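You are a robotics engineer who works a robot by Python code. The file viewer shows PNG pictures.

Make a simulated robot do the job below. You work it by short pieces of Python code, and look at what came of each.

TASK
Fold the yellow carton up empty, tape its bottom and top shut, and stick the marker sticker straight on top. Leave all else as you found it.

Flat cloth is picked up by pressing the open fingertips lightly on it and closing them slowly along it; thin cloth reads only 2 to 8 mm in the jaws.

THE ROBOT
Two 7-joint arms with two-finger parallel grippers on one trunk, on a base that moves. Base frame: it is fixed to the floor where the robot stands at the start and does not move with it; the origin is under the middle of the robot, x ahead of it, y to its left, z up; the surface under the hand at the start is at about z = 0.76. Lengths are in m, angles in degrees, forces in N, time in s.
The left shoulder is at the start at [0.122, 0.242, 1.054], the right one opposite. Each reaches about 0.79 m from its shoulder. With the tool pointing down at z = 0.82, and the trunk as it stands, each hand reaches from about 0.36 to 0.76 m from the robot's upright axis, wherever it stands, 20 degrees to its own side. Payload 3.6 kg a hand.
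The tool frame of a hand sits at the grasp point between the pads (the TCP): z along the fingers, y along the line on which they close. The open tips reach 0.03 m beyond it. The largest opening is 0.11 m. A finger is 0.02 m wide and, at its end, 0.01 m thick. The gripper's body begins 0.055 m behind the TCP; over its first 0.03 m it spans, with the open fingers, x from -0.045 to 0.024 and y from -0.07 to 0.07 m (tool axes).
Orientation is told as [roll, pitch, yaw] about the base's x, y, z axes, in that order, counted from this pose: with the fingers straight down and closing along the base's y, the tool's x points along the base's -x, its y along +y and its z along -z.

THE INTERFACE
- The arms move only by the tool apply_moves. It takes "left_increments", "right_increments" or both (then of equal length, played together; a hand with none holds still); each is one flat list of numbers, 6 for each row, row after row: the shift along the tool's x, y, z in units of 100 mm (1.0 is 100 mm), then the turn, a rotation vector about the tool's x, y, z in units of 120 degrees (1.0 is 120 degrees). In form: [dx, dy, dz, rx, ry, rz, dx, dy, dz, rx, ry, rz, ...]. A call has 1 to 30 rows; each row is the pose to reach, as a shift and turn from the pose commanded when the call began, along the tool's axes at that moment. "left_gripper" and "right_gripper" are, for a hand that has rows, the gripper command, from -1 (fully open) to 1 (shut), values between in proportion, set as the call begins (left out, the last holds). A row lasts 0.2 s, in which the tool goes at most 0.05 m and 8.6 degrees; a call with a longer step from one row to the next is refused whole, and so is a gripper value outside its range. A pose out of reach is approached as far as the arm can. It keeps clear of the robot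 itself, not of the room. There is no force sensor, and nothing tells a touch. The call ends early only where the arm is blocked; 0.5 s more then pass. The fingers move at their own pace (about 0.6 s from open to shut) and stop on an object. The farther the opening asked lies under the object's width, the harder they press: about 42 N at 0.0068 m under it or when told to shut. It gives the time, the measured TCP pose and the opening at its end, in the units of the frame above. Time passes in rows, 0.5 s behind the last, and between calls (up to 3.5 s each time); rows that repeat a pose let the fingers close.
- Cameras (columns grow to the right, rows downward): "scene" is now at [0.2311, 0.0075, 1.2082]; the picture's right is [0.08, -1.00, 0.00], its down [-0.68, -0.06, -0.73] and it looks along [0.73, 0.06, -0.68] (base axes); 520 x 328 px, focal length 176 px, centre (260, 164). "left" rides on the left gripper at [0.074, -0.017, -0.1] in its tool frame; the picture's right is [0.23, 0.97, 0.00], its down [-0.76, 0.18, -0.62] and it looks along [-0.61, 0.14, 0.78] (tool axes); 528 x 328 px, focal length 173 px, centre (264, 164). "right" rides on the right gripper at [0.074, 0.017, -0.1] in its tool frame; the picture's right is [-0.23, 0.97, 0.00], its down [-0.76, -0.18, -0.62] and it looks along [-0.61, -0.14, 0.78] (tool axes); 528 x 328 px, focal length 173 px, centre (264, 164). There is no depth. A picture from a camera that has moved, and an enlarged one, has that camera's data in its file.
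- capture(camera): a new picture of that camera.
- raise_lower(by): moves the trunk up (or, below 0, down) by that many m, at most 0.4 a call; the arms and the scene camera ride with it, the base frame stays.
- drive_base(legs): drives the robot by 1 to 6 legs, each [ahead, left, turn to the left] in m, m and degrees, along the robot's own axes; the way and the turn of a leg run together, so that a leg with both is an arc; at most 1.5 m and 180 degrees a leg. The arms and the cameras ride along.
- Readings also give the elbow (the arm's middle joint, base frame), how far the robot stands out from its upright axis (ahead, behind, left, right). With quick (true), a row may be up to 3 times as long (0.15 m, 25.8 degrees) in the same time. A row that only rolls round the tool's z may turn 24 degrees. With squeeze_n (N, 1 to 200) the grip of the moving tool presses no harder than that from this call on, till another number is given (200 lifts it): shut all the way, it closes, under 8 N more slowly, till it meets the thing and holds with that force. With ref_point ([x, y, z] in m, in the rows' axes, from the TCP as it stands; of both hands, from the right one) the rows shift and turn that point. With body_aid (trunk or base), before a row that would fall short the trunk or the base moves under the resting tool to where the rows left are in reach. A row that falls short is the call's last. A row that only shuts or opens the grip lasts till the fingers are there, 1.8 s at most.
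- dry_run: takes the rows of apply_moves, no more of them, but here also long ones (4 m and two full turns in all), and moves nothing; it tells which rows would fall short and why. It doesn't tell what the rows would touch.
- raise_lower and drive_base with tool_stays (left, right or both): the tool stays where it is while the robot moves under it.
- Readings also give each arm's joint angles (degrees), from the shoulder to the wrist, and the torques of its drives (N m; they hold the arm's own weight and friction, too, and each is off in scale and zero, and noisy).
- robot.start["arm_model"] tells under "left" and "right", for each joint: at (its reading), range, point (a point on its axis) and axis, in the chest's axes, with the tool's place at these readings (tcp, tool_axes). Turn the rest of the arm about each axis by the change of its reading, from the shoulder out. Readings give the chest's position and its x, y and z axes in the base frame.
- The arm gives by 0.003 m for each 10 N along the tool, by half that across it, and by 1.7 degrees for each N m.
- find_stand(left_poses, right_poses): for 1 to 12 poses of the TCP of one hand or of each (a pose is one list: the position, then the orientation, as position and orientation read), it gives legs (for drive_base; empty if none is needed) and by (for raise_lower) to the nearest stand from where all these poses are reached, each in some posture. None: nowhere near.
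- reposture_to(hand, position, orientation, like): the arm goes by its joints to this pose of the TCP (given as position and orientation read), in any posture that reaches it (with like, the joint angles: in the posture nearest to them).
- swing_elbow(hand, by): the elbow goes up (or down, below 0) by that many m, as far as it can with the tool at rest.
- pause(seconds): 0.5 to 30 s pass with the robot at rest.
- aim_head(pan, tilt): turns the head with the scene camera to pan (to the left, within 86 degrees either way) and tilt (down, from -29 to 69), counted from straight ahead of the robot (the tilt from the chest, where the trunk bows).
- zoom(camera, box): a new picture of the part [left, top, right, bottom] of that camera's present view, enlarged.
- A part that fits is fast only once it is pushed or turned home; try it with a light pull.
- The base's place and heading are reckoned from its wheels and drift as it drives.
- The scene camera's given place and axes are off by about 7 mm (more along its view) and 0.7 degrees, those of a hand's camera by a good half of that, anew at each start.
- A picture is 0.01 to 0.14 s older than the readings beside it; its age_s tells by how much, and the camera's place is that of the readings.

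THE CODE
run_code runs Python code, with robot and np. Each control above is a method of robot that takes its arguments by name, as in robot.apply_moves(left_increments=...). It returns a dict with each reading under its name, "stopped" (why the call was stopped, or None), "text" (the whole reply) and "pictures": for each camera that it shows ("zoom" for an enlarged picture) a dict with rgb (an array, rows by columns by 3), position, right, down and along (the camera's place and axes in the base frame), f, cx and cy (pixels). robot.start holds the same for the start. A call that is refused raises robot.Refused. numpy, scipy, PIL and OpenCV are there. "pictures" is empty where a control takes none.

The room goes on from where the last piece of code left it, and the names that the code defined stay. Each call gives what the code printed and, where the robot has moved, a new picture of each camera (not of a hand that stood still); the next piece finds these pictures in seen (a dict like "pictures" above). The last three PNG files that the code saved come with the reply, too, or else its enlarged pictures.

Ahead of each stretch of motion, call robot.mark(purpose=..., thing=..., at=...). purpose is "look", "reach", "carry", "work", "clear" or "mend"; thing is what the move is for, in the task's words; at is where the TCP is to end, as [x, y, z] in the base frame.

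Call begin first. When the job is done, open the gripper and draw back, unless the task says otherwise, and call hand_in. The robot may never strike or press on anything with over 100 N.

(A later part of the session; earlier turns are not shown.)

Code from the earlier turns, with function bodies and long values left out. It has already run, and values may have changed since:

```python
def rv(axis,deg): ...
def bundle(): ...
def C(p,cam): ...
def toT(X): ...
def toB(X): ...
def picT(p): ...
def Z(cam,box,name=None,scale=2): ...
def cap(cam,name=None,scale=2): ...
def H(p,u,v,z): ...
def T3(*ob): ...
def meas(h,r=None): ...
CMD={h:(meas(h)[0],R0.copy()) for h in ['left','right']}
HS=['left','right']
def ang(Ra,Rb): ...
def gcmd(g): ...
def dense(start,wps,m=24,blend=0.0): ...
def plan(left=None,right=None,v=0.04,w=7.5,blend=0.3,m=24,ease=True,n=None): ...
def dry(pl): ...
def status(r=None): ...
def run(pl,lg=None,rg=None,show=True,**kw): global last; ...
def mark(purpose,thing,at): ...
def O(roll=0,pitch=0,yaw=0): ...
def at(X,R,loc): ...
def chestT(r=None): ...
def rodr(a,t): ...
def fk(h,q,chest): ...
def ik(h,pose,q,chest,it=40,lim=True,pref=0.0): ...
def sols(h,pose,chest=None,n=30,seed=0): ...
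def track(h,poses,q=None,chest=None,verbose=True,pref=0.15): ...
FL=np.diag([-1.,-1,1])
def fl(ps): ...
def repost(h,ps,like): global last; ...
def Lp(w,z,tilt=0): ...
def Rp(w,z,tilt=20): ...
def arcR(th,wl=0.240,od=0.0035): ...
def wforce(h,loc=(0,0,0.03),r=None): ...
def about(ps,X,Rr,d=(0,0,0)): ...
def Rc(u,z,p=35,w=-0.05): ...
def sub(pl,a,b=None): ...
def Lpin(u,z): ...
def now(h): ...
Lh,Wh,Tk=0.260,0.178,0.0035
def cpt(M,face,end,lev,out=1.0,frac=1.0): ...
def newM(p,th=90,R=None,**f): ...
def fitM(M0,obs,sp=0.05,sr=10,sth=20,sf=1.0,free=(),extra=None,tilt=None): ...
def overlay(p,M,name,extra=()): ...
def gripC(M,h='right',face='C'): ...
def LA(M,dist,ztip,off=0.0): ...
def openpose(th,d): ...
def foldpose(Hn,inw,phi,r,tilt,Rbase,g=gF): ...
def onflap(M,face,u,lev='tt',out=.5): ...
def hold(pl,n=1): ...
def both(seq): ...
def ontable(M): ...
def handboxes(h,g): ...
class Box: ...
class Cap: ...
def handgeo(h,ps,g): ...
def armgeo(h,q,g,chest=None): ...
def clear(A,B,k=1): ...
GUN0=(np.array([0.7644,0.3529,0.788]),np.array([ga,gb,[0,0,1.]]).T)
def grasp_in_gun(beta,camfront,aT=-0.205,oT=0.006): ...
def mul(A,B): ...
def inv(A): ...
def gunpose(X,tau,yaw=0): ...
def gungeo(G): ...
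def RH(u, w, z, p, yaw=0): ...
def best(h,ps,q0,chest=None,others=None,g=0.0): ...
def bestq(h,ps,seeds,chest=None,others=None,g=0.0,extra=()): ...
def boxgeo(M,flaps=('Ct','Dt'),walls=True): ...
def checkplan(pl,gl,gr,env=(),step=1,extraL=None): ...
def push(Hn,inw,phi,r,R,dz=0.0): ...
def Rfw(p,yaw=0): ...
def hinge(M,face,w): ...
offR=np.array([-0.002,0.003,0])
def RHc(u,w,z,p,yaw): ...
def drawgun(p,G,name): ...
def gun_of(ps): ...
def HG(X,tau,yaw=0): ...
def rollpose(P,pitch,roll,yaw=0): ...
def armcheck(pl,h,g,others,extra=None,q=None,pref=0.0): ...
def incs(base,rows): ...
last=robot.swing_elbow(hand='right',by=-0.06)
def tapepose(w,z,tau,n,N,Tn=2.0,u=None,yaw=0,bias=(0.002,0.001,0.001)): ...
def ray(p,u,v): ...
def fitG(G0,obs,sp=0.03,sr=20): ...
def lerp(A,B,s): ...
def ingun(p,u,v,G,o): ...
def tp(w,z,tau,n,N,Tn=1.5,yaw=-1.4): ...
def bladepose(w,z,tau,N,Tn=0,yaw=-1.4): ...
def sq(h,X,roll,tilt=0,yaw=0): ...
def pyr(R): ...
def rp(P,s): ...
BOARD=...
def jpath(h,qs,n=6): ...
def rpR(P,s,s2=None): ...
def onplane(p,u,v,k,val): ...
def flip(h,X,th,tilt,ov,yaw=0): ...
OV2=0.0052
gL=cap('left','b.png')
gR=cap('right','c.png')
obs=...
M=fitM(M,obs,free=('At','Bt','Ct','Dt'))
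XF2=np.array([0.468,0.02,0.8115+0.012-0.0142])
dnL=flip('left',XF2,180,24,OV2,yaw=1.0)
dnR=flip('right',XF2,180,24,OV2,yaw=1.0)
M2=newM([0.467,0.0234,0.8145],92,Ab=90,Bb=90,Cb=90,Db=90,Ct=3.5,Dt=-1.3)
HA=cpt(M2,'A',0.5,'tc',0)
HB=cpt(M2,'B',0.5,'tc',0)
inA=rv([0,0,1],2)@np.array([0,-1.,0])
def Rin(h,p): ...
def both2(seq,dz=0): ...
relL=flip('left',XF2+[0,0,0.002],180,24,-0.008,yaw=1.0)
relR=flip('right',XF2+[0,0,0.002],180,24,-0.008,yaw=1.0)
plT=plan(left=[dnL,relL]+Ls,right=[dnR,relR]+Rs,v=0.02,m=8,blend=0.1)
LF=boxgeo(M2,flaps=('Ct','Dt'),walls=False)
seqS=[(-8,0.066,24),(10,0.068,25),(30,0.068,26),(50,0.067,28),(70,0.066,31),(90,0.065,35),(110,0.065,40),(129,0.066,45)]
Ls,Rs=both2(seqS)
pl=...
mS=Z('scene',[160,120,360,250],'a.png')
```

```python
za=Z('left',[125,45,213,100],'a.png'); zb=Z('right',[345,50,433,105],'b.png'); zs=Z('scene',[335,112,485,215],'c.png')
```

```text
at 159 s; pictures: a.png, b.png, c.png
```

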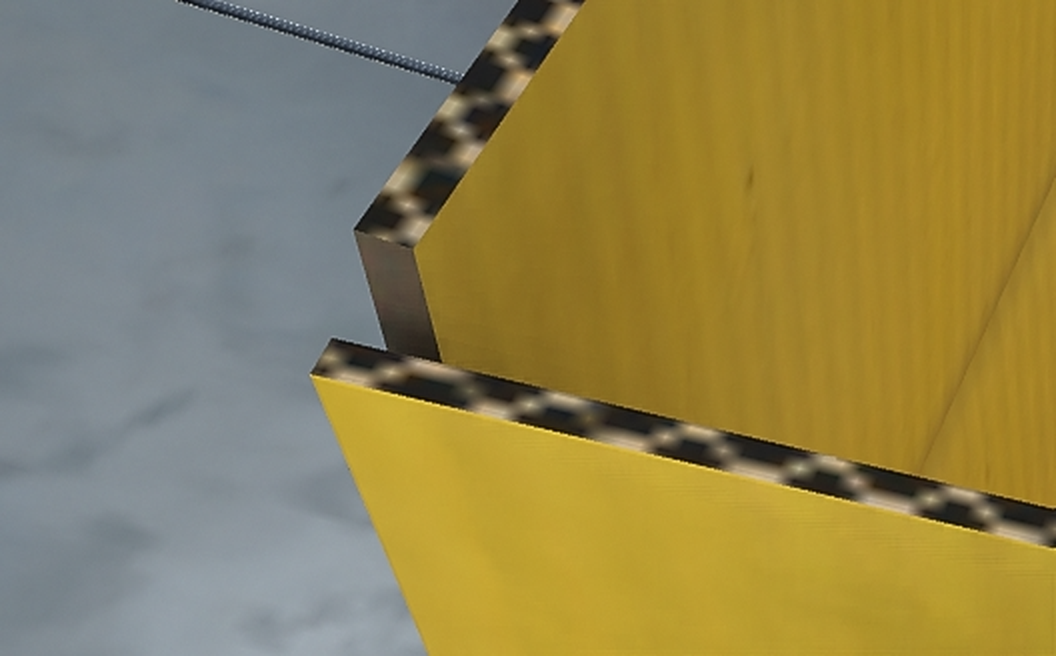

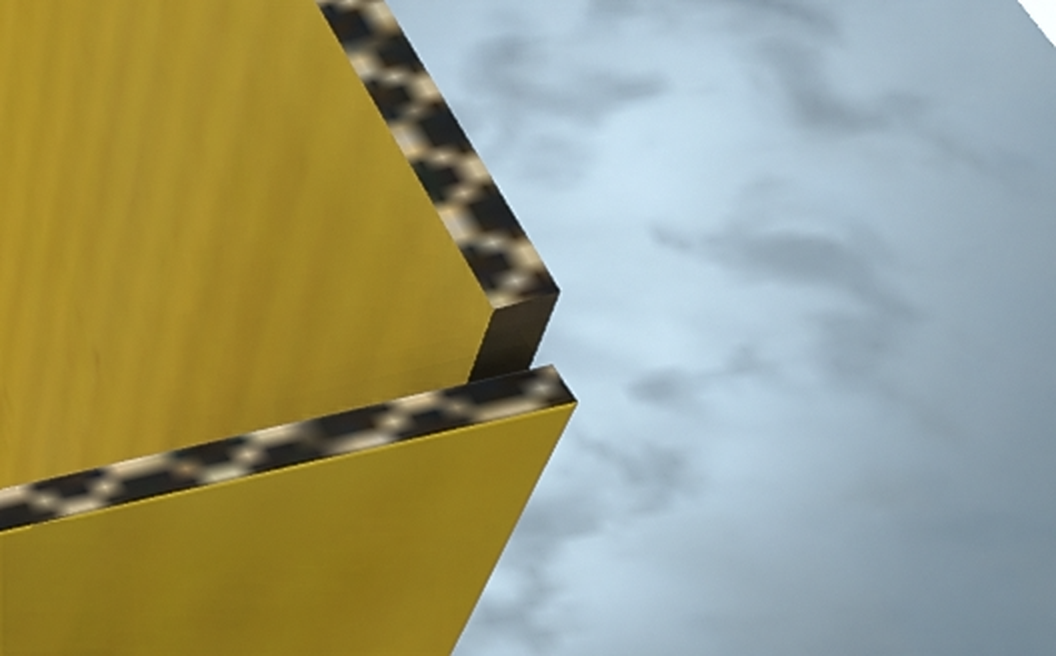

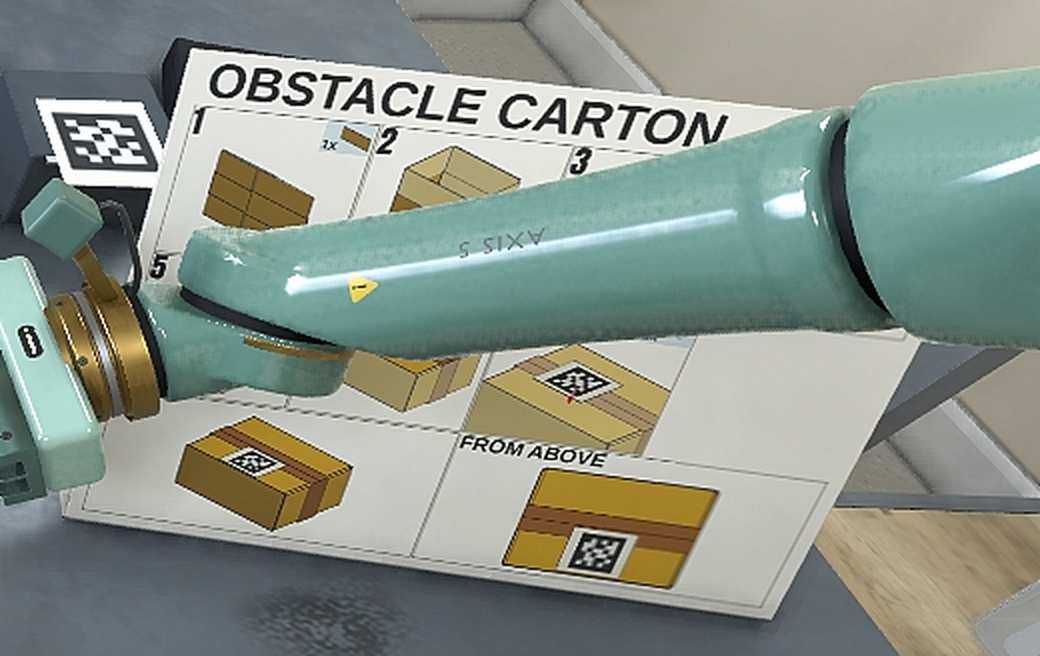

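```python
zc=0.956
print('C left top',H(za,355,231,zc),H(za,415,247,zc),'A far',H(za,331,339,zc-0.0035)); print('C right top',H(zb,559,291,zc),H(zb,495,308,zc),'B far',H(zb,553,365,zc-0.0035))
print('scene',H(mS,302,177,zc),H(mS,666,178,zc), 'model',cpt(M2,'C','A','tt',.5))
HCx=np.array([cpt(M2,'C','A','tc',.5)[0],0.10,0.8655]); print(HCx)
def pinchC(phi,dz=0,pitch=36,lift=0,back=0):
    Rr=rv([0,1,0],-phi); Rt=rollpose((0,0,0),pitch,0,-90)[1]
    return at(HCx+[-0.0015,back,dz]+Rr@np.array([0,-0.006,0.0905-0.031+lift]),Rr@Rt,[-0.01,0,0.03])
wA=[(CMD['left'][0]+[0.025,0.004,0.045],rollpose((0,0,0),28,0,-89)[1]),pinchC(3.5,lift=0.045,back=0.03),pinchC(3.5)]
plP=plan(left=wA,v=0.03)
allp={'left':plP['left']+[pinchC(-10,-0.005),pinchC(-24,-0.005)]}
armcheck(allp,'left',0.03,{'A':boxgeo(M2,flaps=('At',),walls=False)}); checkplan(plP,0.03,0.075,boxgeo(M2,flaps=('Ct',),walls=False)); dry(allp)
```

```text
C left top [0.5524 0.1511 0.956 ] [0.5491 0.1511 0.956 ] A far [0.5528 0.1562 0.9525]
C right top [ 0.5511 -0.1068  0.956 ] [ 0.5478 -0.107   0.956 ] B far [ 0.5516 -0.1084  0.9525]
scene [0.5511 0.1483 0.956 ] [ 0.5503 -0.1029  0.956 ] model [0.5522 0.1504 0.9559]
[0.5577 0.1    0.8655]
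3 [ 107   33 -146   78 -147  -54   70] e 0.000 elb [0.32 0.4  1.29] wr [0.53 0.32 1.1 ]
7 [  93   16 -145   47 -141  -73   93] e 0.000 elb [0.36 0.31 1.22] wr [0.59 0.27 1.05]
8 [  77    5 -141    7 -131 -108  125] e 0.017 elb [0.34 0.25 1.14] wr [0.62 0.27 1.04]
{'A': ((0.007, 'l.F1', 'At'), 8)}
{'hands': ((0.204, 'l.f1', 'r.f1'), 6), 'left': ((0.012, 'l.f-1', 'Ct'), 3)}
DRY 9 left hand would fall short: row 9 (row 9: the arm is stretched; short by 0.009 m and 6.0 degrees; the last pose is in reach with the trunk moved by -0.15 m; with body_aid the robot looks for a place from which the rows are in reach)
at 159 s; pictures: scene
```

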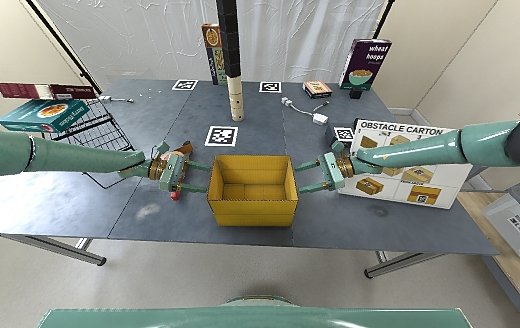

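```python
def pinchC(phi,dz=0,pitch=32,lift=0,back=0,du=0):
    Rr=rv([0,1,0],-phi); Rt=rollpose((0,0,0),pitch,0,-90)[1]
    return at(HCx+[-0.003+du,back,dz]+Rr@np.array([0,-0.01,0.0905-0.028+lift]),Rr@Rt,[-0.01,0,0.03])
wA=[(CMD['left'][0]+[0.02,0.004,0.05],rollpose((0,0,0),27,0,-89)[1]),pinchC(3.5,lift=0.042,back=0.025),pinchC(3.5)]
plP=plan(left=wA,v=0.028)
bend=[pinchC(1,-0.0055),pinchC(-11,-0.0055,du=-0.008),pinchC(-24,-0.0055,du=-0.018)]
allp={'left':plP['left']+bend}
armcheck(allp,'left',0.03,{'A':boxgeo(M2,flaps=('At',),walls=False)}); checkplan(plP,0.035,0.075,boxgeo(M2,flaps=('Ct',),walls=False)); dry(allp)
```

```text
3 [ 105   37 -144   80 -146  -56   68] e 0.000 elb [0.31 0.42 1.28] wr [0.51 0.33 1.08]
7 [  97   25 -141   68 -144  -53   68] e 0.000 elb [0.34 0.36 1.24] wr [0.54 0.27 1.05]
10 [  78    7 -138   13 -131 -105  122] e 0.000 elb [0.35 0.26 1.14] wr [0.61 0.27 1.03]
{'A': ((0.006, 'l.F1', 'At'), 8)}
{'hands': ((0.202, 'l.f1', 'r.f1'), 7), 'left': ((0.013, 'l.f-1', 'Ct'), 4)}
DRY 11 every row is in reach
at 159 s; pictures: scene
```

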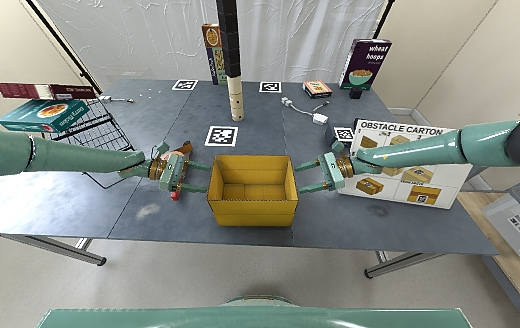

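```python
mark('reach','far long flap of the yellow carton',wA[-1][0])
run(plP,lg=gcmd(0.035),show=False)
run({'left':[CMD['left']]},lg=1.0)
assert 0.001<last['left_width']<0.006
bend=[pinchC(1,-0.0055),pinchC(-11,-0.0055,du=-0.012),pinchC(-24,-0.0055,du=-0.028)]
mark('work','far long flap of the yellow carton (ease it outward)',bend[-1][0])
run(plan(left=bend,v=0.015,w=6,m=8))
mS=Z('scene',[160,120,360,250],'a.png'); gR=cap('right','b.png')
```

```text
left P [0.5521 0.1094 0.9529] err mm [ 2.7 -0.8  0.7] rot err [-0.7  0.   0. ] w 0.0026 q [96.9, 24.9, -140.7, 66.9, -143.4, -54.1, 67.4] elb [0.35 0.36 1.24]
right P [ 0.4668 -0.1521  0.9385] err mm [-1.8  2.8  0.2] rot err [-0.4  0.2 -0.3] w 0.0748 q [96.1, 38.6, -142.1, 83.1, -142.2, -55.9, 57.6] elb [ 0.31 -0.42  1.24]
t 161.2 stopped None chest [0.0348 0.0018 1.2575]
left P [0.5673 0.1098 0.9476] err mm [ 5.2 -0.3  8.2] rot err [-0.6 -0.9 -0.2] w 0.0026 q [83.2, 12.1, -137.0, 27.8, -136.9, -95.0, 114.5] elb [0.35 0.29 1.17]
right P [ 0.4664 -0.1521  0.9385] err mm [-2.2  2.9  0.2] rot err [-0.4  0.2 -0.1] w 0.0748 q [95.8, 38.5, -142.0, 82.8, -142.1, -56.1, 57.5] elb [ 0.31 -0.42  1.24]
t 162.7 stopped None chest [0.0333 0.0009 1.2613]
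at 163 s; pictures: scene, left, a.png, b.png
```

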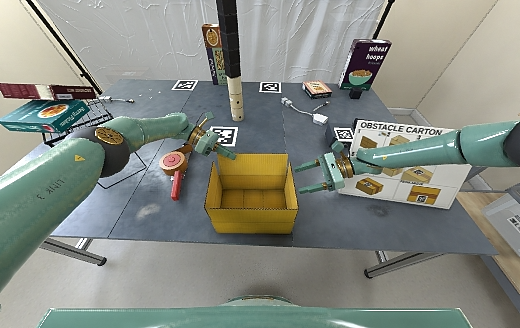

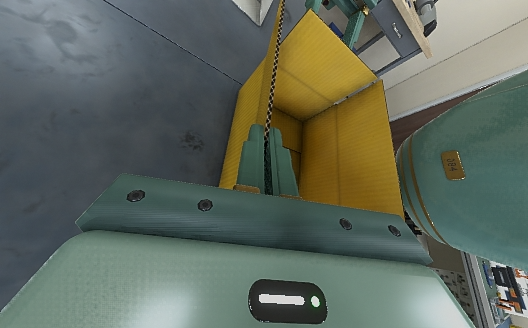

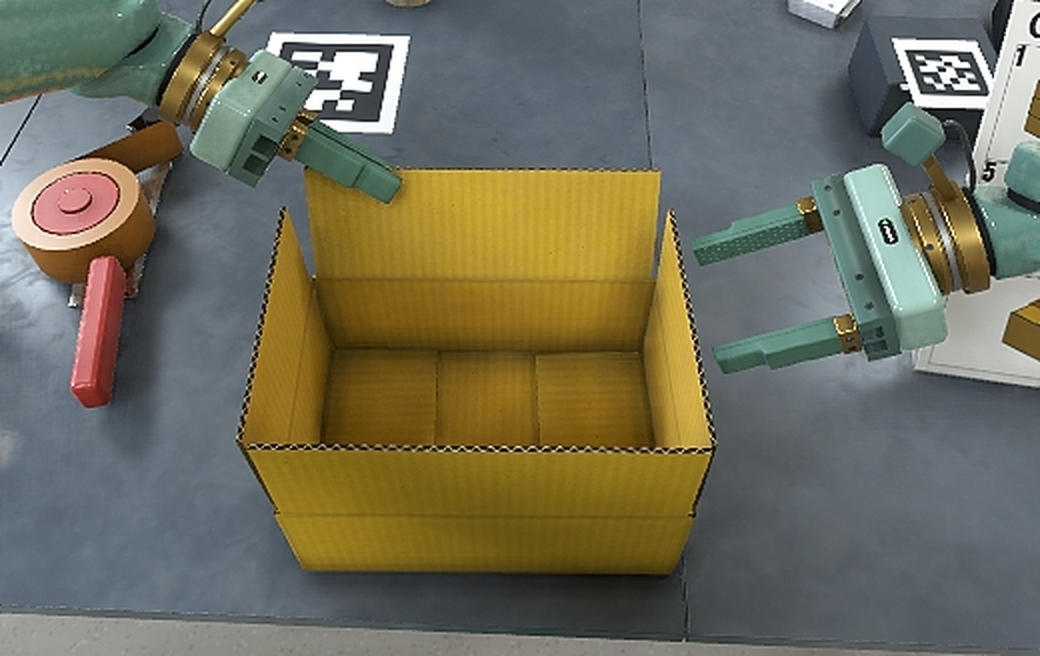

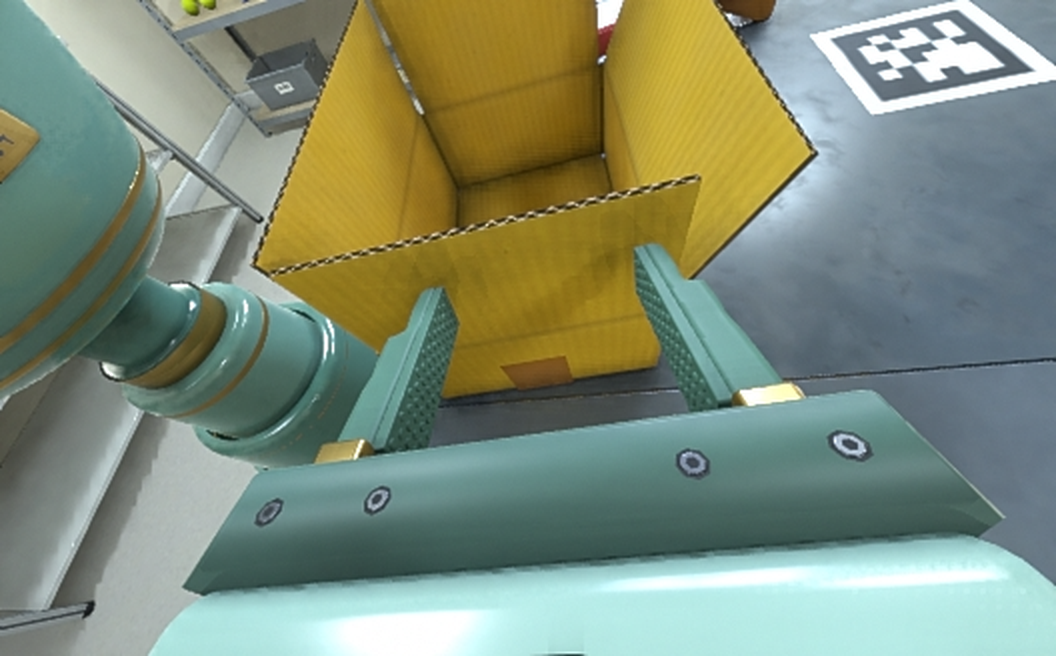

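```python
back=[pinchC(-14,-0.002,du=-0.018),pinchC(-5,-0.0005,du=0.0)]
run(plan(left=back,v=0.018,w=6,m=8),show=False)
mark('reach','short flaps of the yellow carton',Ls[0][0])
wB=[pinchC(-5,lift=0.04,back=0.03),(Ls[0][0]+[0.022,0.01,0.05],rollpose((0,0,0),27,0,-89)[1]),(Ls[0][0]+[0,0.002,0],Ls[0][1])]
pl=plan(left=wB,v=0.028)
run(hold(pl,1),lg=gcmd(0.075))
mS=Z('scene',[160,120,360,250],'a.png'); overlay(mS,M2,'a.png'); gL=cap('left','b.png'); gR=cap('right','c.png')
```

```text
left P [0.4662 0.1966 0.9382] err mm [ 0.7 -1.  -0.1] rot err [-0.4  0.1  0.2] w 0.0747 q [93.3, 46.1, -137.3, 82.3, -147.8, -57.4, 60.9] elb [0.28 0.46 1.23]
right P [ 0.4668 -0.1519  0.9387] err mm [-1.9  3.   0.4] rot err [-0.4  0.2 -0.1] w 0.0748 q [96.2, 38.6, -142.1, 83.2, -142.2, -55.9, 57.6] elb [ 0.31 -0.42  1.24]
t 167.1 stopped None chest [0.0349 0.0017 1.2593]
at 167 s; pictures: scene, left, a.png, b.png, c.png
```

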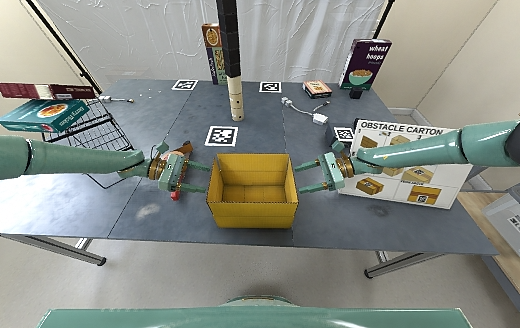

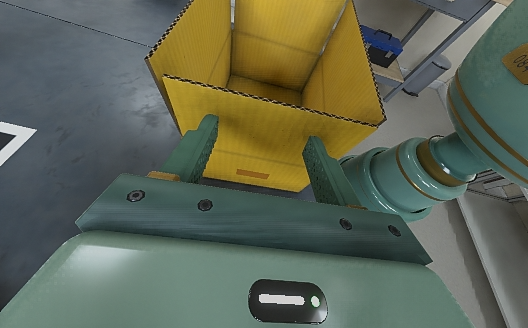

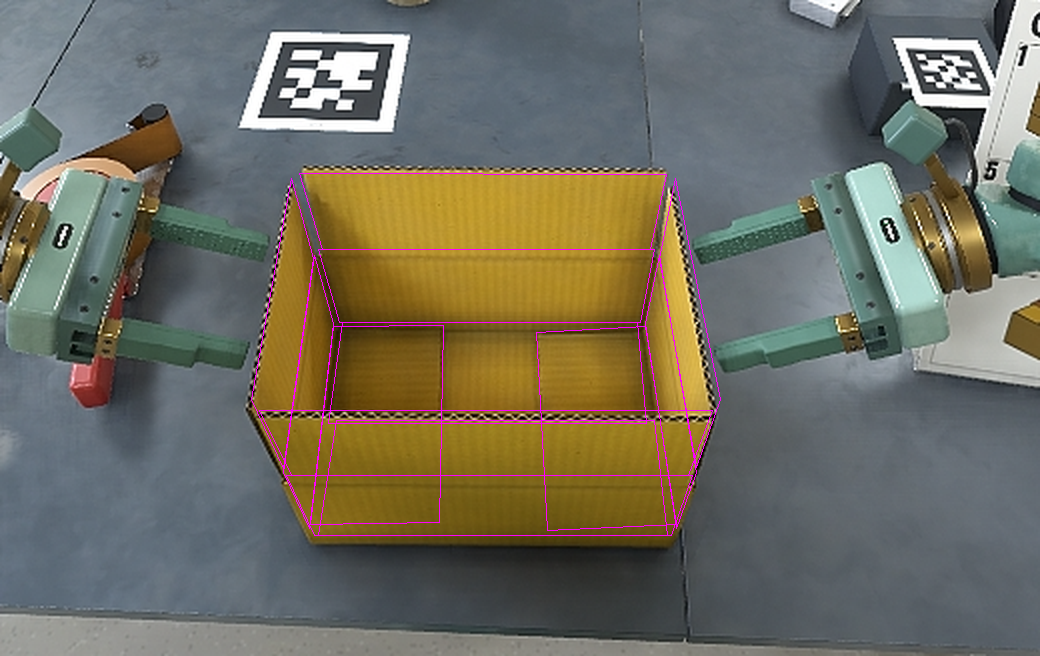

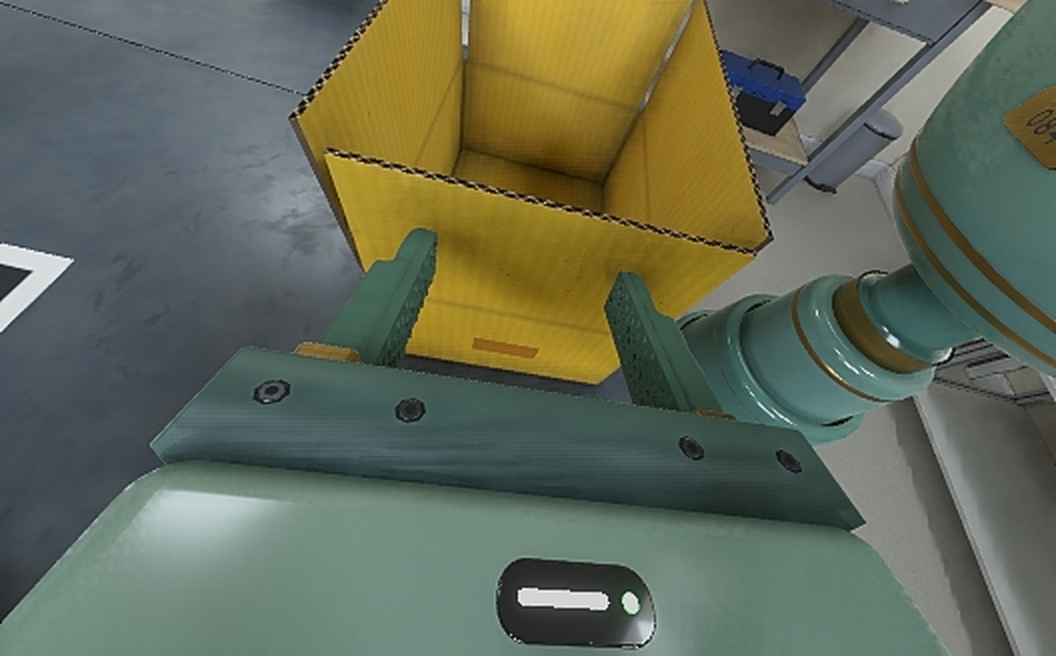

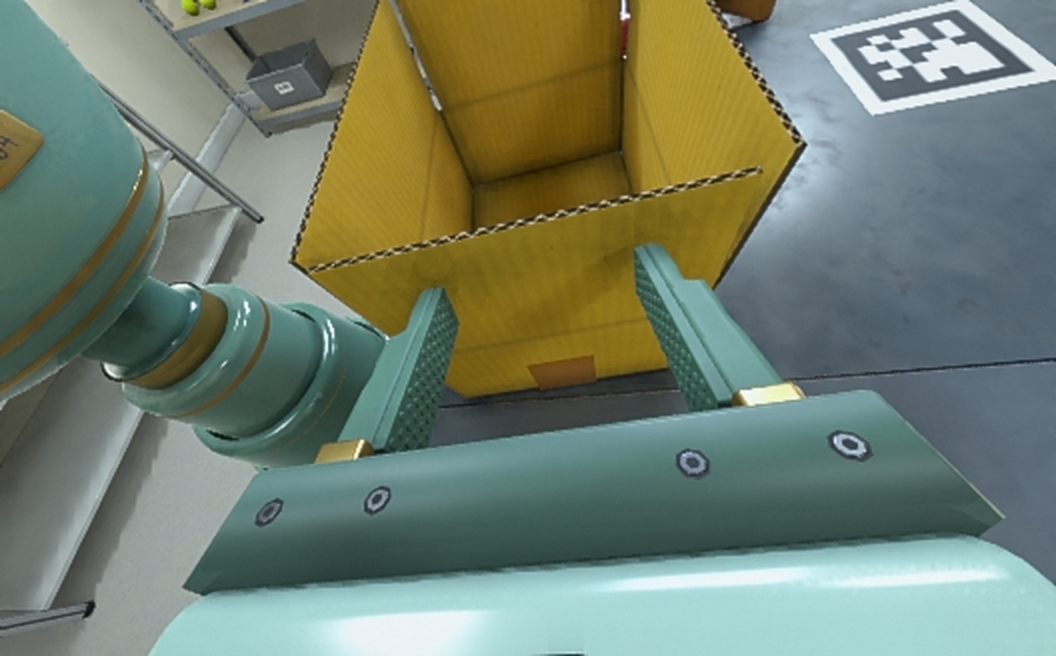

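```python
obs=[(mS,284,484,('D','A','tc')),(mS,695,486,('D','B','tc')),(mS,313,545,('D','A','bc')),(mS,673,547,('D','B','bc')),(mS,256,414,('D','A','tt',.5)),(mS,714,417,('D','B','tt',.5)),(mS,303,169,('C','A','tt',.5)),(mS,666,173,('C','B','tt',.5)),
(gL,325,152,('A','C','tt')),(gL,755,255,('A','D','tt')),(gL,290,118,('C','A','tt')),(gL,773,238,('D','A','tt')),(gR,311,272,('B','D','tt')),(gR,761,173,('B','C','tt')),(gR,806,144,('C','B','tt')),(gR,290,262,('D','B','tt'))]
M2['f']['Ct']=-5
M2=fitM(M2,obs,free=('At','Bt','Ct','Dt'),tilt=0.3,extra=lambda M:[(M['p'][2]-0.8145)/0.001])
HA=cpt(M2,'A',0.5,'tc',0);HB=cpt(M2,'B',0.5,'tc',0); print(HA,HB)
HA=HA+[-0.001,0.001,0]; HB=HB+[0.002,-0.003,0]
seqS=[(2,0.067,24),(15,0.068,25),(30,0.068,26),(50,0.067,27),(70,0.066,29),(90,0.065,32),(110,0.066,37),(128,0.068,43)]
Ls,Rs=both2(seqS)
plT=plan(left=Ls,right=Rs,v=0.013,m=8,blend=0.2)
LF=boxgeo(M2,flaps=('Ct','Dt'),walls=False)
armcheck(plT,'left',0.075,{'long':LF,'wall':boxgeo(M2,flaps=())}); armcheck(plT,'right',0.075,{'long':LF}); dry(plT)
```

```text
fit p [0.4609 0.0229 0.8128] rot [-0.   0.1 -0.4] th 92.0 {'At': np.float64(-0.7), 'Bt': np.float64(1.0), 'Ct': np.float64(-4.7), 'Dt': np.float64(-0.2), 'Ab': np.float64(90.0), 'Bb': np.float64(90.0), 'Cb': np.float64(90.0), 'Db': np.float64(90.0)}
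res [1.  1.  1.2 0.9 1.7 0.9 0.6 1.1 0.3 1.8 0.9 1.5 0.8 0.4 0.8 0.5]
[0.462  0.1498 0.8602] [ 0.46   -0.1102  0.8604]
3 [  94   43 -137   88 -149  -47   58] e 0.000 elb [0.3  0.44 1.23] wr [0.45 0.33 1.02]
7 [  90   36 -136   85 -149  -40   55] e 0.000 elb [0.31 0.41 1.21] wr [0.46 0.28 1.  ]
11 [  91   28 -142   83 -153  -30   56] e 0.000 elb [0.33 0.37 1.21] wr [0.46 0.25 0.98]
12 [  91   27 -143   82 -153  -28   56] e 0.000 elb [0.34 0.37 1.21] wr [0.46 0.25 0.98]
{'long': ((0.022, 'l.body', 'Dt'), 8), 'wall': ((0.007, 'l.F-1', 'Aw'), 12)}
3 [  96   35 -141   85 -142  -49   55] e 0.000 elb [ 0.32 -0.4   1.24] wr [ 0.47 -0.29  1.02]
7 [  92   29 -140   83 -142  -42   52] e 0.000 elb [ 0.34 -0.37  1.22] wr [ 0.47 -0.25  1.  ]
11 [  92   21 -146   80 -145  -32   53] e 0.000 elb [ 0.35 -0.34  1.22] wr [ 0.47 -0.22  0.98]
12 [  92   20 -147   80 -145  -31   53] e 0.000 elb [ 0.35 -0.33  1.22] wr [ 0.47 -0.21  0.98]
{'long': ((0.024, 'r.body', 'Ct'), 11)}
DRY 13 every row is in reach
at 167 s; pictures: scene
```

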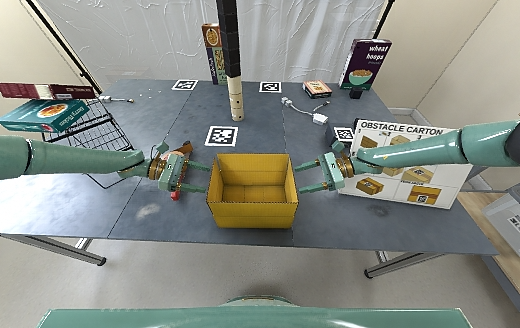

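```python
mark('work','short flaps of the yellow carton (fold them in)',Ls[-1][0])
run(plT)
print(last['left_joint torques'],last['right_joint torques'])
mS=Z('scene',[160,120,360,250],'a.png')
```

```text
left P [0.4639 0.1098 0.8525] err mm [ 1.6 -1.1  3.1] rot err [-0.7 -0.2 -0. ] w 0.0747 q [91.3, 27.0, -143.3, 82.5, -151.3, -28.9, 55.1] elb [0.34 0.37 1.21]
right P [ 0.4565 -0.0718  0.8523] err mm [-4.1  1.4  2.7] rot err [0.1 0.3 0. ] w 0.0748 q [93.0, 19.7, -147.1, 81.3, -144.2, -30.4, 52.5] elb [ 0.35 -0.33  1.22]
t 170.1 stopped None chest [0.0346 0.0015 1.2593]
[15.65, 0.31, 4.21, -0.77, 0.01, -0.06, -0.03] [15.32, -0.4, 2.47, -1.58, -0.04, -0.09, 0.0]
at 170 s; pictures: scene, right, left, a.png
```

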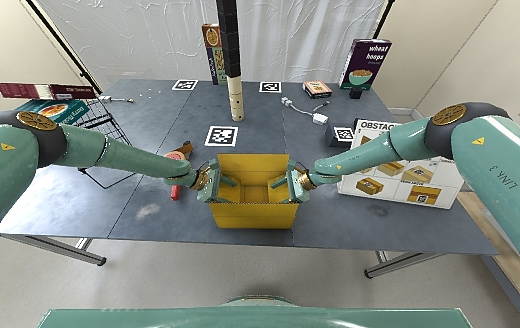

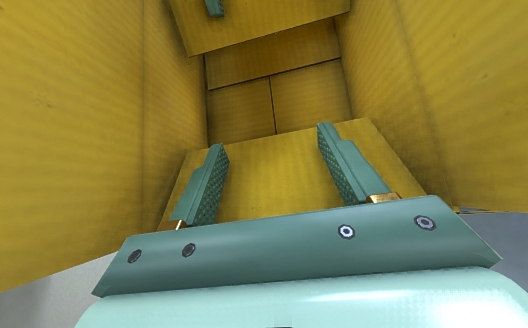

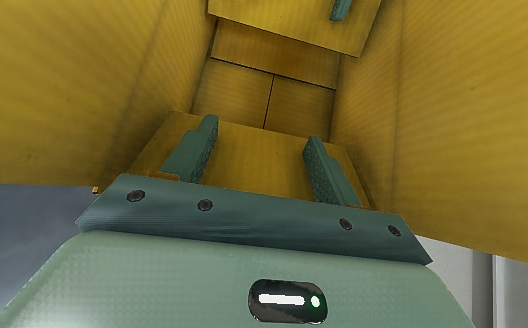

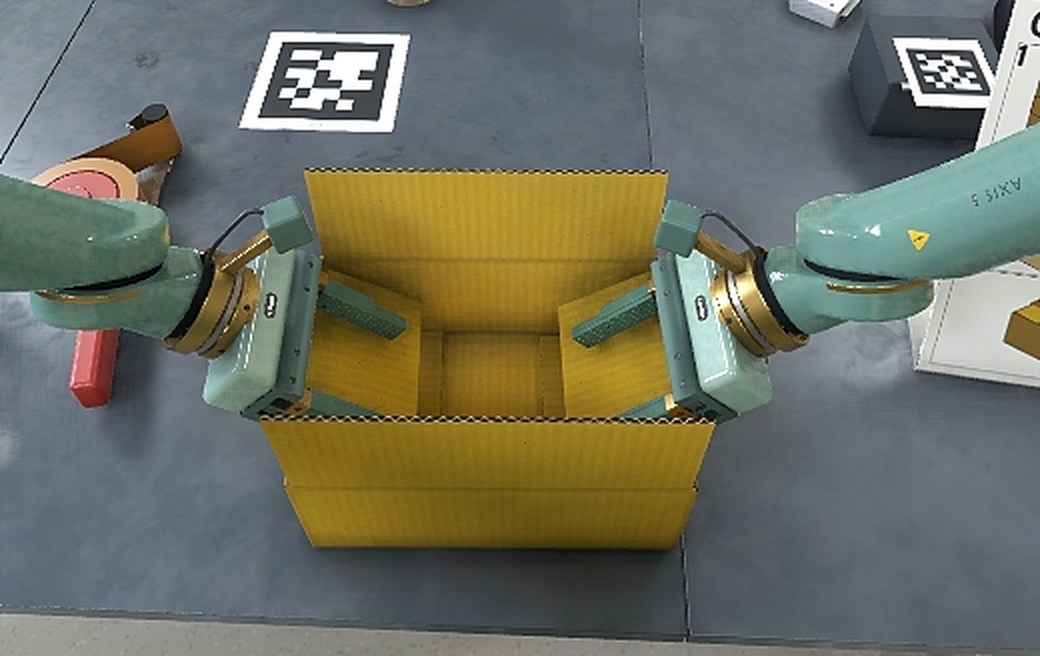

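```python
def push2(Hn,inw,phi,r,R,dz=0.0,g=0.0):
    a=np.radians(phi); up=np.array([0,0,1.]); inw=np.array(inw,float)
    d=np.cos(a)*up+np.sin(a)*inw; n=np.sin(a)*up-np.cos(a)*inw
    return at(np.array(Hn)+r*d+(Tk+0.009*abs(R[:,0]@n)+(g/2+0.009)*abs(R[:,1]@n)-dz)*n,R,[0,0,0.03])
UB,WBc=0.459,0.020
M2['p'][0]=UB; M2['f'].update(At=63,Bt=63)
HD=hinge(M2,'D',WBc); print(HD); e1=np.array([1.,0,0])
Lr,Rr_=both2([(95,0.066,36),(58,0.07,30)])
Lh_=at([UB+0.04,WBc,0.925],O()@FL,[0,0,0.03])
wL=Lr+[rollpose((0.47,0.12,0.985),28,0,-70),rollpose((0.485,0.09,1.03),40,0,-25),rollpose((0.495,0.035,1.02),72,0,-4),Lh_]
RD0=push2(HD-offR,e1,-9,0.077,Rfw(40,50))
wR=Rr_+[rollpose((0.44,-0.10,0.99),30,0,80),rollpose((0.385,-0.06,1.015),35,0,64),(RD0[0]+[-0.004,-0.008,0.03],RD0[1]),RD0]
plH=plan(left=wL,right=wR,v=0.035,w=8.2,blend=0.3)
EN=boxgeo(M2,flaps=('Ct','Dt'),walls=True)
armcheck(plH,'left',0.11,{'long':EN}); armcheck(plH,'right',0.04,{'long':EN}); checkplan(plH,0.11,0.02); dry(plH)
```

```text
[0.3702 0.02   0.864 ]
3 [  98   45 -134  101 -146  -23   50] e 0.000 elb [0.29 0.45 1.25] wr [0.43 0.28 1.05]
7 [  76   52  -96  121 -162   38   43] e 0.000 elb [0.25 0.47 1.19] wr [0.37 0.22 1.12]
11 [  89   34  -99  119 -163   81   56] e 0.000 elb [0.33 0.39 1.22] wr [0.37 0.11 1.17]
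15 [  89   16  -96   91 -135   95   46] e 0.000 elb [0.36 0.3  1.22] wr [0.46 0.03 1.18]
17 [  85   10  -96   75 -127   96   38] e 0.000 elb [0.36 0.27 1.2 ] wr [0.5  0.02 1.14]
{'long': ((0.013, 'l.F-1', 'Ct'), 0)}
3 [ 103   38 -141  101 -141  -28   48] e 0.000 elb [ 0.31 -0.42  1.27] wr [ 0.43 -0.26  1.06]
7 [  96   51 -123  123 -143    8   33] e 0.000 elb [ 0.27 -0.47  1.24] wr [ 0.36 -0.23  1.11]
11 [  70   50  -96  136 -164   48   35] e 0.010 elb [ 0.26 -0.46  1.16] wr [ 0.29 -0.17  1.12]
15 [  73   35 -107  142 -164   77   51] e 0.086 elb [ 0.3  -0.4   1.15] wr [ 0.23 -0.12  1.12]
17 [  87   27 -123  140 -164   75   69] e 0.100 elb [ 0.34 -0.36  1.2 ] wr [ 0.22 -0.11  1.1 ]
{'long': ((0.008, 'r.f1', 'Dt'), 12)}
{'hands': ((0.061, 'l.body', 'r.cam'), 13)}
DRY 18 left hand would fall short: row 10, 11, 12, 13, 14 (row 10: joint 5 at its end (1 is at the shoulder); short by 0.011 m and 9.0 degrees; another posture of the arm reaches the last pose; with body_aid the robot looks for a place from which the rows are in reach)
right hand would fall short: row 13, 14, 15, 16, 17, 18 (row 13: joint 5 at its end (1 is at the shoulder); short by 0.014 m and 3.0 degrees; another posture of the arm reaches the last pose; with body_aid the robot looks for a place from which the rows are in reach)
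at 170 s; pictures: scene
```

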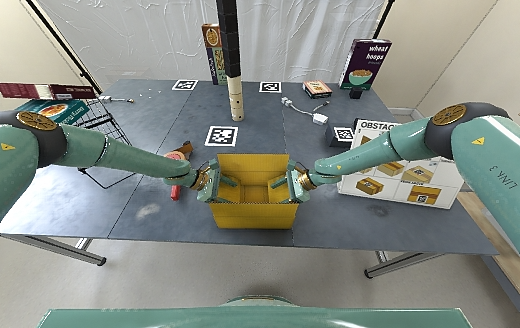

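```python
Lr,Rr_=both2([(95,0.064,33),(56,0.068,21)])
def trial(p1,p2,p3,show=False):
    wL=Lr+[rollpose((0.475,0.15,0.985),p1,0,-72),rollpose((0.49,0.135,1.015),p2,0,-45),rollpose((0.50,0.10,1.025),p3,0,-18),rollpose((0.50,0.04,1.015),66,0,-3),Lh_]
    RD0=push2(HD-offR,e1,-9,0.077,Rfw(36,47))
    wR=Rr_+[rollpose((0.44,-0.125,0.985),p1,0,78),rollpose((0.40,-0.095,1.005),p2,0,58),rollpose((0.355,-0.05,1.0),p3-2,0,48),(RD0[0]+[-0.005,-0.008,0.025],RD0[1]),RD0]
    pl=plan(left=wL,right=wR,v=0.035,w=8.2,blend=0.35)
    out=[]
    for h in HS:
        q=np.array(last[h+'_joint angles'],float); Q=[]
        for ps in pl[h]:
            q,e,a,_=ik(h,ps,q,chestT(),it=10); Q.append(q)
        Q=np.array(Q); out.append((h,'maxJ6 %d'%Q[:,5].max(),'max dJ5 %d'%np.abs(np.diff(Q[:,4])).max(),np.round(Q[-1]).astype(int).tolist()))
    print(p1,p2,p3,len(pl['left']),out); return pl
for pp in [(10,8,22),(5,0,15),(0,-5,12),(-5,-10,8)]: plH=trial(*pp)
```

```text
10 8 22 22 [('left', 'maxJ6 -10', 'max dJ5 55', [78, 10, -85, 75, 107, -106, -81]), ('right', 'maxJ6 -13', 'max dJ5 35', [64, 34, -107, 135, 16, -74, -85])]
5 0 15 23 [('left', 'maxJ6 -22', 'max dJ5 34', [68, 8, -71, 75, 101, -119, -78]), ('right', 'maxJ6 -27', 'max dJ5 21', [60, 35, -104, 135, 17, -74, -89])]
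0 -5 12 24 [('left', 'maxJ6 -31', 'max dJ5 27', [66, 7, -67, 75, 100, -122, -78]), ('right', 'maxJ6 -34', 'max dJ5 17', [61, 35, -104, 135, 17, -74, -89])]
-5 -10 8 25 [('left', 'maxJ6 -32', 'max dJ5 23', [64, 6, -64, 75, 98, -126, -77]), ('right', 'maxJ6 -34', 'max dJ5 15', [61, 35, -104, 135, 17, -74, -88])]
at 170 s; pictures: none, as the robot has not moved
```

```python
plH=trial(3,-2,14)
EN=boxgeo(M2,flaps=('Ct','Dt'),walls=True)
armcheck(sub(plH,1),'left',0.11,{'long':EN}); armcheck(sub(plH,1),'right',0.01,{'long':EN}); checkplan(plH,0.11,0.01); dry(plH)
for i in range(0,8): print(i,clear(handgeo('left',plH['left'][i],0.11),EN)[0],clear(handgeo('right',plH['right'][i],0.0),EN)[0])
```

```text
3 -2 14 23 [('left', 'maxJ6 -27', 'max dJ5 31', [68, 8, -69, 75, 100, -120, -78]), ('right', 'maxJ6 -30', 'max dJ5 20', [60, 35, -103, 135, 17, -74, -89])]
3 [  81   49 -122   89 -136  -49   46] e 0.000 elb [0.27 0.46 1.19] wr [0.43 0.33 0.99]
7 [ 52  56 -85 109 -90 -27 -19] e 0.000 elb [0.2  0.49 1.12] wr [0.36 0.28 1.01]
11 [ 55  44 -82 123   1 -68 -78] e 0.000 elb [0.24 0.44 1.1 ] wr [0.33 0.16 1.07]
15 [  62   27  -73  116   56 -104  -78] e 0.000 elb [0.3  0.36 1.11] wr [0.37 0.09 1.16]
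19 [  68   13  -70   90   93 -120  -74] e 0.000 elb [0.33 0.29 1.12] wr [0.46 0.03 1.17]
21 [  68    8  -69   75  100 -121  -78] e 0.000 elb [0.34 0.26 1.12] wr [0.5  0.02 1.14]
{'long': ((0.015, 'l.F-1', 'Ct'), 0)}
3 [  85   45 -128   92 -132  -50   43] e 0.000 elb [ 0.28 -0.44  1.2 ] wr [ 0.42 -0.3   0.99]
7 [  60   58 -102  117  -99  -33  -11] e 0.000 elb [ 0.2  -0.49  1.14] wr [ 0.31 -0.26  1.  ]
11 [  54   53 -100  134  -31  -45  -76] e 0.000 elb [ 0.21 -0.47  1.11] wr [ 0.24 -0.19  1.04]
15 [  60   44 -103  139    4  -65  -88] e 0.000 elb [ 0.25 -0.43  1.11] wr [ 0.22 -0.15  1.07]
19 [  61   36 -103  137   19  -75  -89] e 0.000 elb [ 0.27 -0.4   1.1 ] wr [ 0.22 -0.12  1.08]
21 [  60   35 -103  135   17  -74  -89] e 0.000 elb [ 0.27 -0.4   1.1 ] wr [ 0.22 -0.11  1.07]
{'long': ((0.006, 'r.f1', 'Dt'), 21)}
{'hands': ((0.078, 'l.wrist', 'r.cam'), 18)}
DRY 23 every row is in reach
0 (0.013, 'l.F-1', 'Ct') (0.015, 'r.F-1', 'Bw')
1 (0.015, 'l.F-1', 'Ct') (0.026, 'r.body', 'Ct')
2 (0.017, 'l.F-1', 'Ct') (0.035, 'r.body', 'Dt')
3 (0.016, 'l.F-1', 'Ct') (0.043, 'r.body', 'Dt')
4 (0.015, 'l.F-1', 'Ct') (0.051, 'r.body', 'Dt')
5 (0.019, 'l.f-1', 'Ct') (0.051, 'r.body', 'Dt')
6 (0.031, 'l.f-1', 'Ct') (0.044, 'r.body', 'Dt')
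7 (0.035, 'l.body', 'Dt') (0.037, 'r.body', 'Dt')
at 170 s; pictures: scene
```

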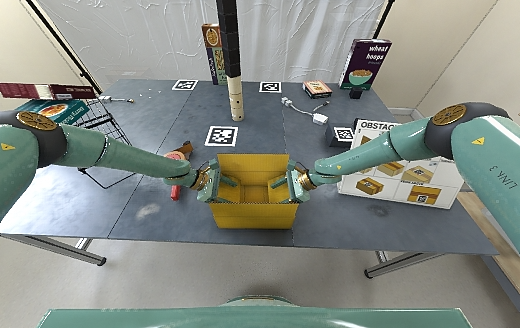

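```python
mark('reach','flaps of the yellow carton (short flaps from above, near long flap from outside)',plH['right'][-1][0])
run(plH,lg=-1.0,rg=1.0)
mS=Z('scene',[160,120,360,250],'a.png'); gL=cap('left','b.png'); gR=cap('right','c.png')
overlay(mS,M2,'a.png'); overlay(gL,M2,'b.png'); overlay(gR,M2,'c.png')
```

```text
left P [0.4983 0.0189 0.9559] err mm [-0.7 -1.1  0.9] rot err [-0.4 -0.1  0. ] w 0.1102 q [68.6, 8.0, -70.7, 75.5, 101.0, -118.8, -78.6] elb [0.34 0.26 1.12]
right P [0.3272 0.0028 0.9569] err mm [-1.9  3.6  1.6] rot err [-0.3  0.1 -0.3] w 0.0 q [60.8, 34.4, -103.8, 135.1, 18.0, -75.3, -87.9] elb [ 0.28 -0.39  1.1 ]
t 175.1 stopped None chest [0.0345 0.0018 1.2603]
at 175 s; pictures: scene, right, left, a.png, b.png, c.png
```

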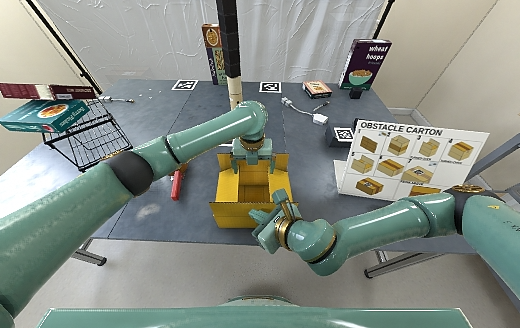

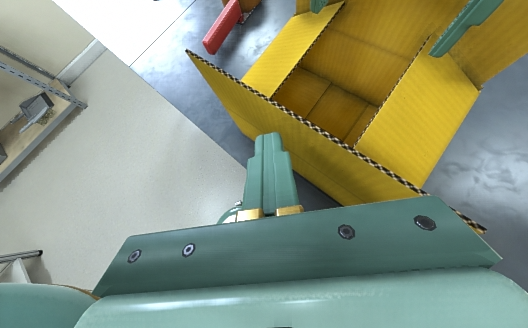

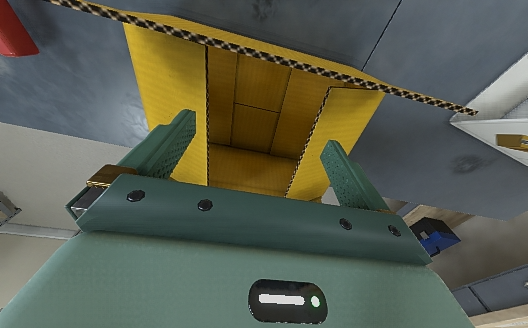

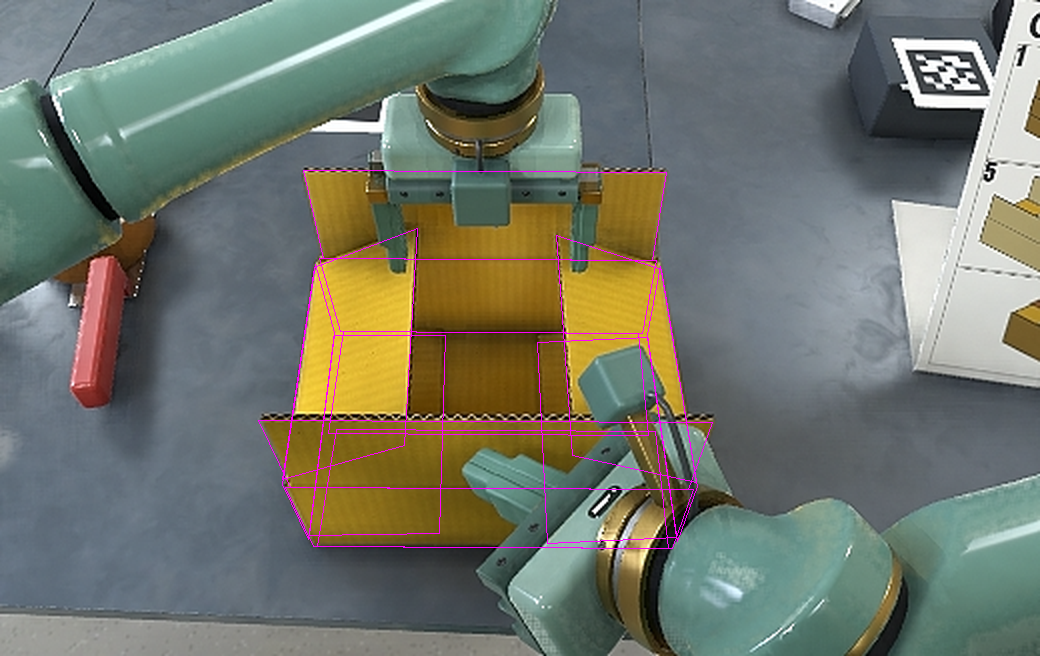

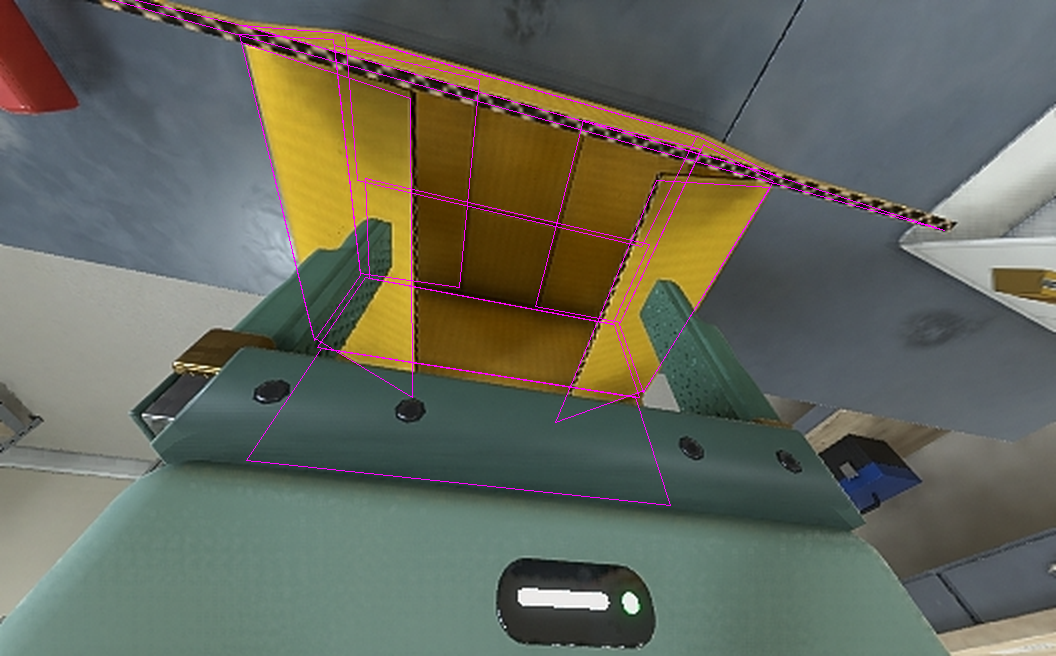

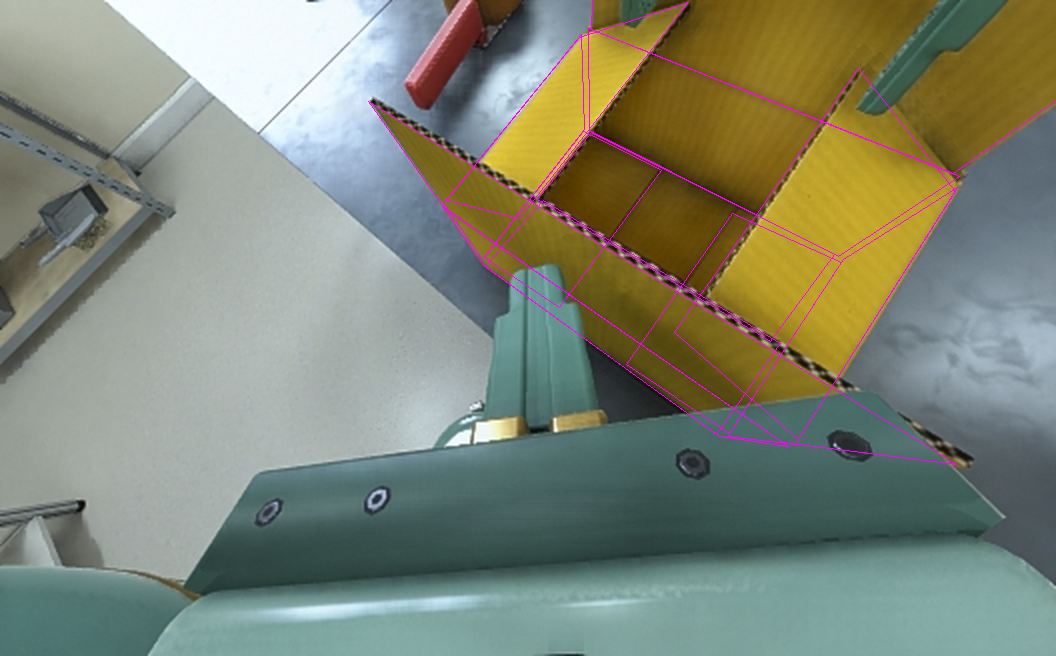

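```python
Ldn=at([UB+0.04,WBc+0.001,0.858],O()@FL,[0,0,0.03])
def pD(ph,r_,p,y,dz=0.002,H_=None): return push2((HD if H_ is None else H_)-offR,e1,ph,r_,Rfw(p,y),dz)
pl=plan(left=[Ldn],right=[pD(-3,0.072,36,47,0)],v=0.02)
mark('work','short flaps of the yellow carton (hold them level)',Ldn[0]); run(pl,show=False)
RDs=[pD(*x) for x in [(2,0.072,36,47),(15,0.073,36,46),(30,0.074,35,44),(45,0.075,34,41),(52,0.075,33.5,40)]]
pl=plan(right=RDs,v=0.012,m=8); checkplan(pl,0.11,0)
mark('work','near long flap of the yellow carton (fold it in)',RDs[-1][0]); run(pl)
mS=Z('scene',[160,120,360,250],'a.png'); gL=cap('left','b.png'); gR=cap('right','c.png')
M2['f'].update(At=91,Bt=91,Dt=52)
overlay(mS,M2,'a.png'); overlay(gL,M2,'b.png'); overlay(gR,M2,'c.png')
```

```text
{'hands': ((0.029, 'l.conn', 'r.f1'), 6)}
left P [0.4995 0.0193 0.8903] err mm [ 0.5 -1.7  2.3] rot err [-0.4 -0.3 -0.1] w 0.1099 q [62.3, 6.0, -71.2, 68.6, 89.6, -109.2, -87.9] elb [0.32 0.25 1.1 ]
right P [0.4046 0.0042 0.9387] err mm [-2.2  3.2  5.2] rot err [ 0.  -0.2  0.4] w 0.0 q [61.5, 32.4, -100.4, 121.5, 13.8, -65.9, -86.7] elb [ 0.29 -0.38  1.1 ]
t 178.5 stopped None chest [0.0321 0.0023 1.2601]
at 178 s; pictures: scene, right, left, a.png, b.png, c.png
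```

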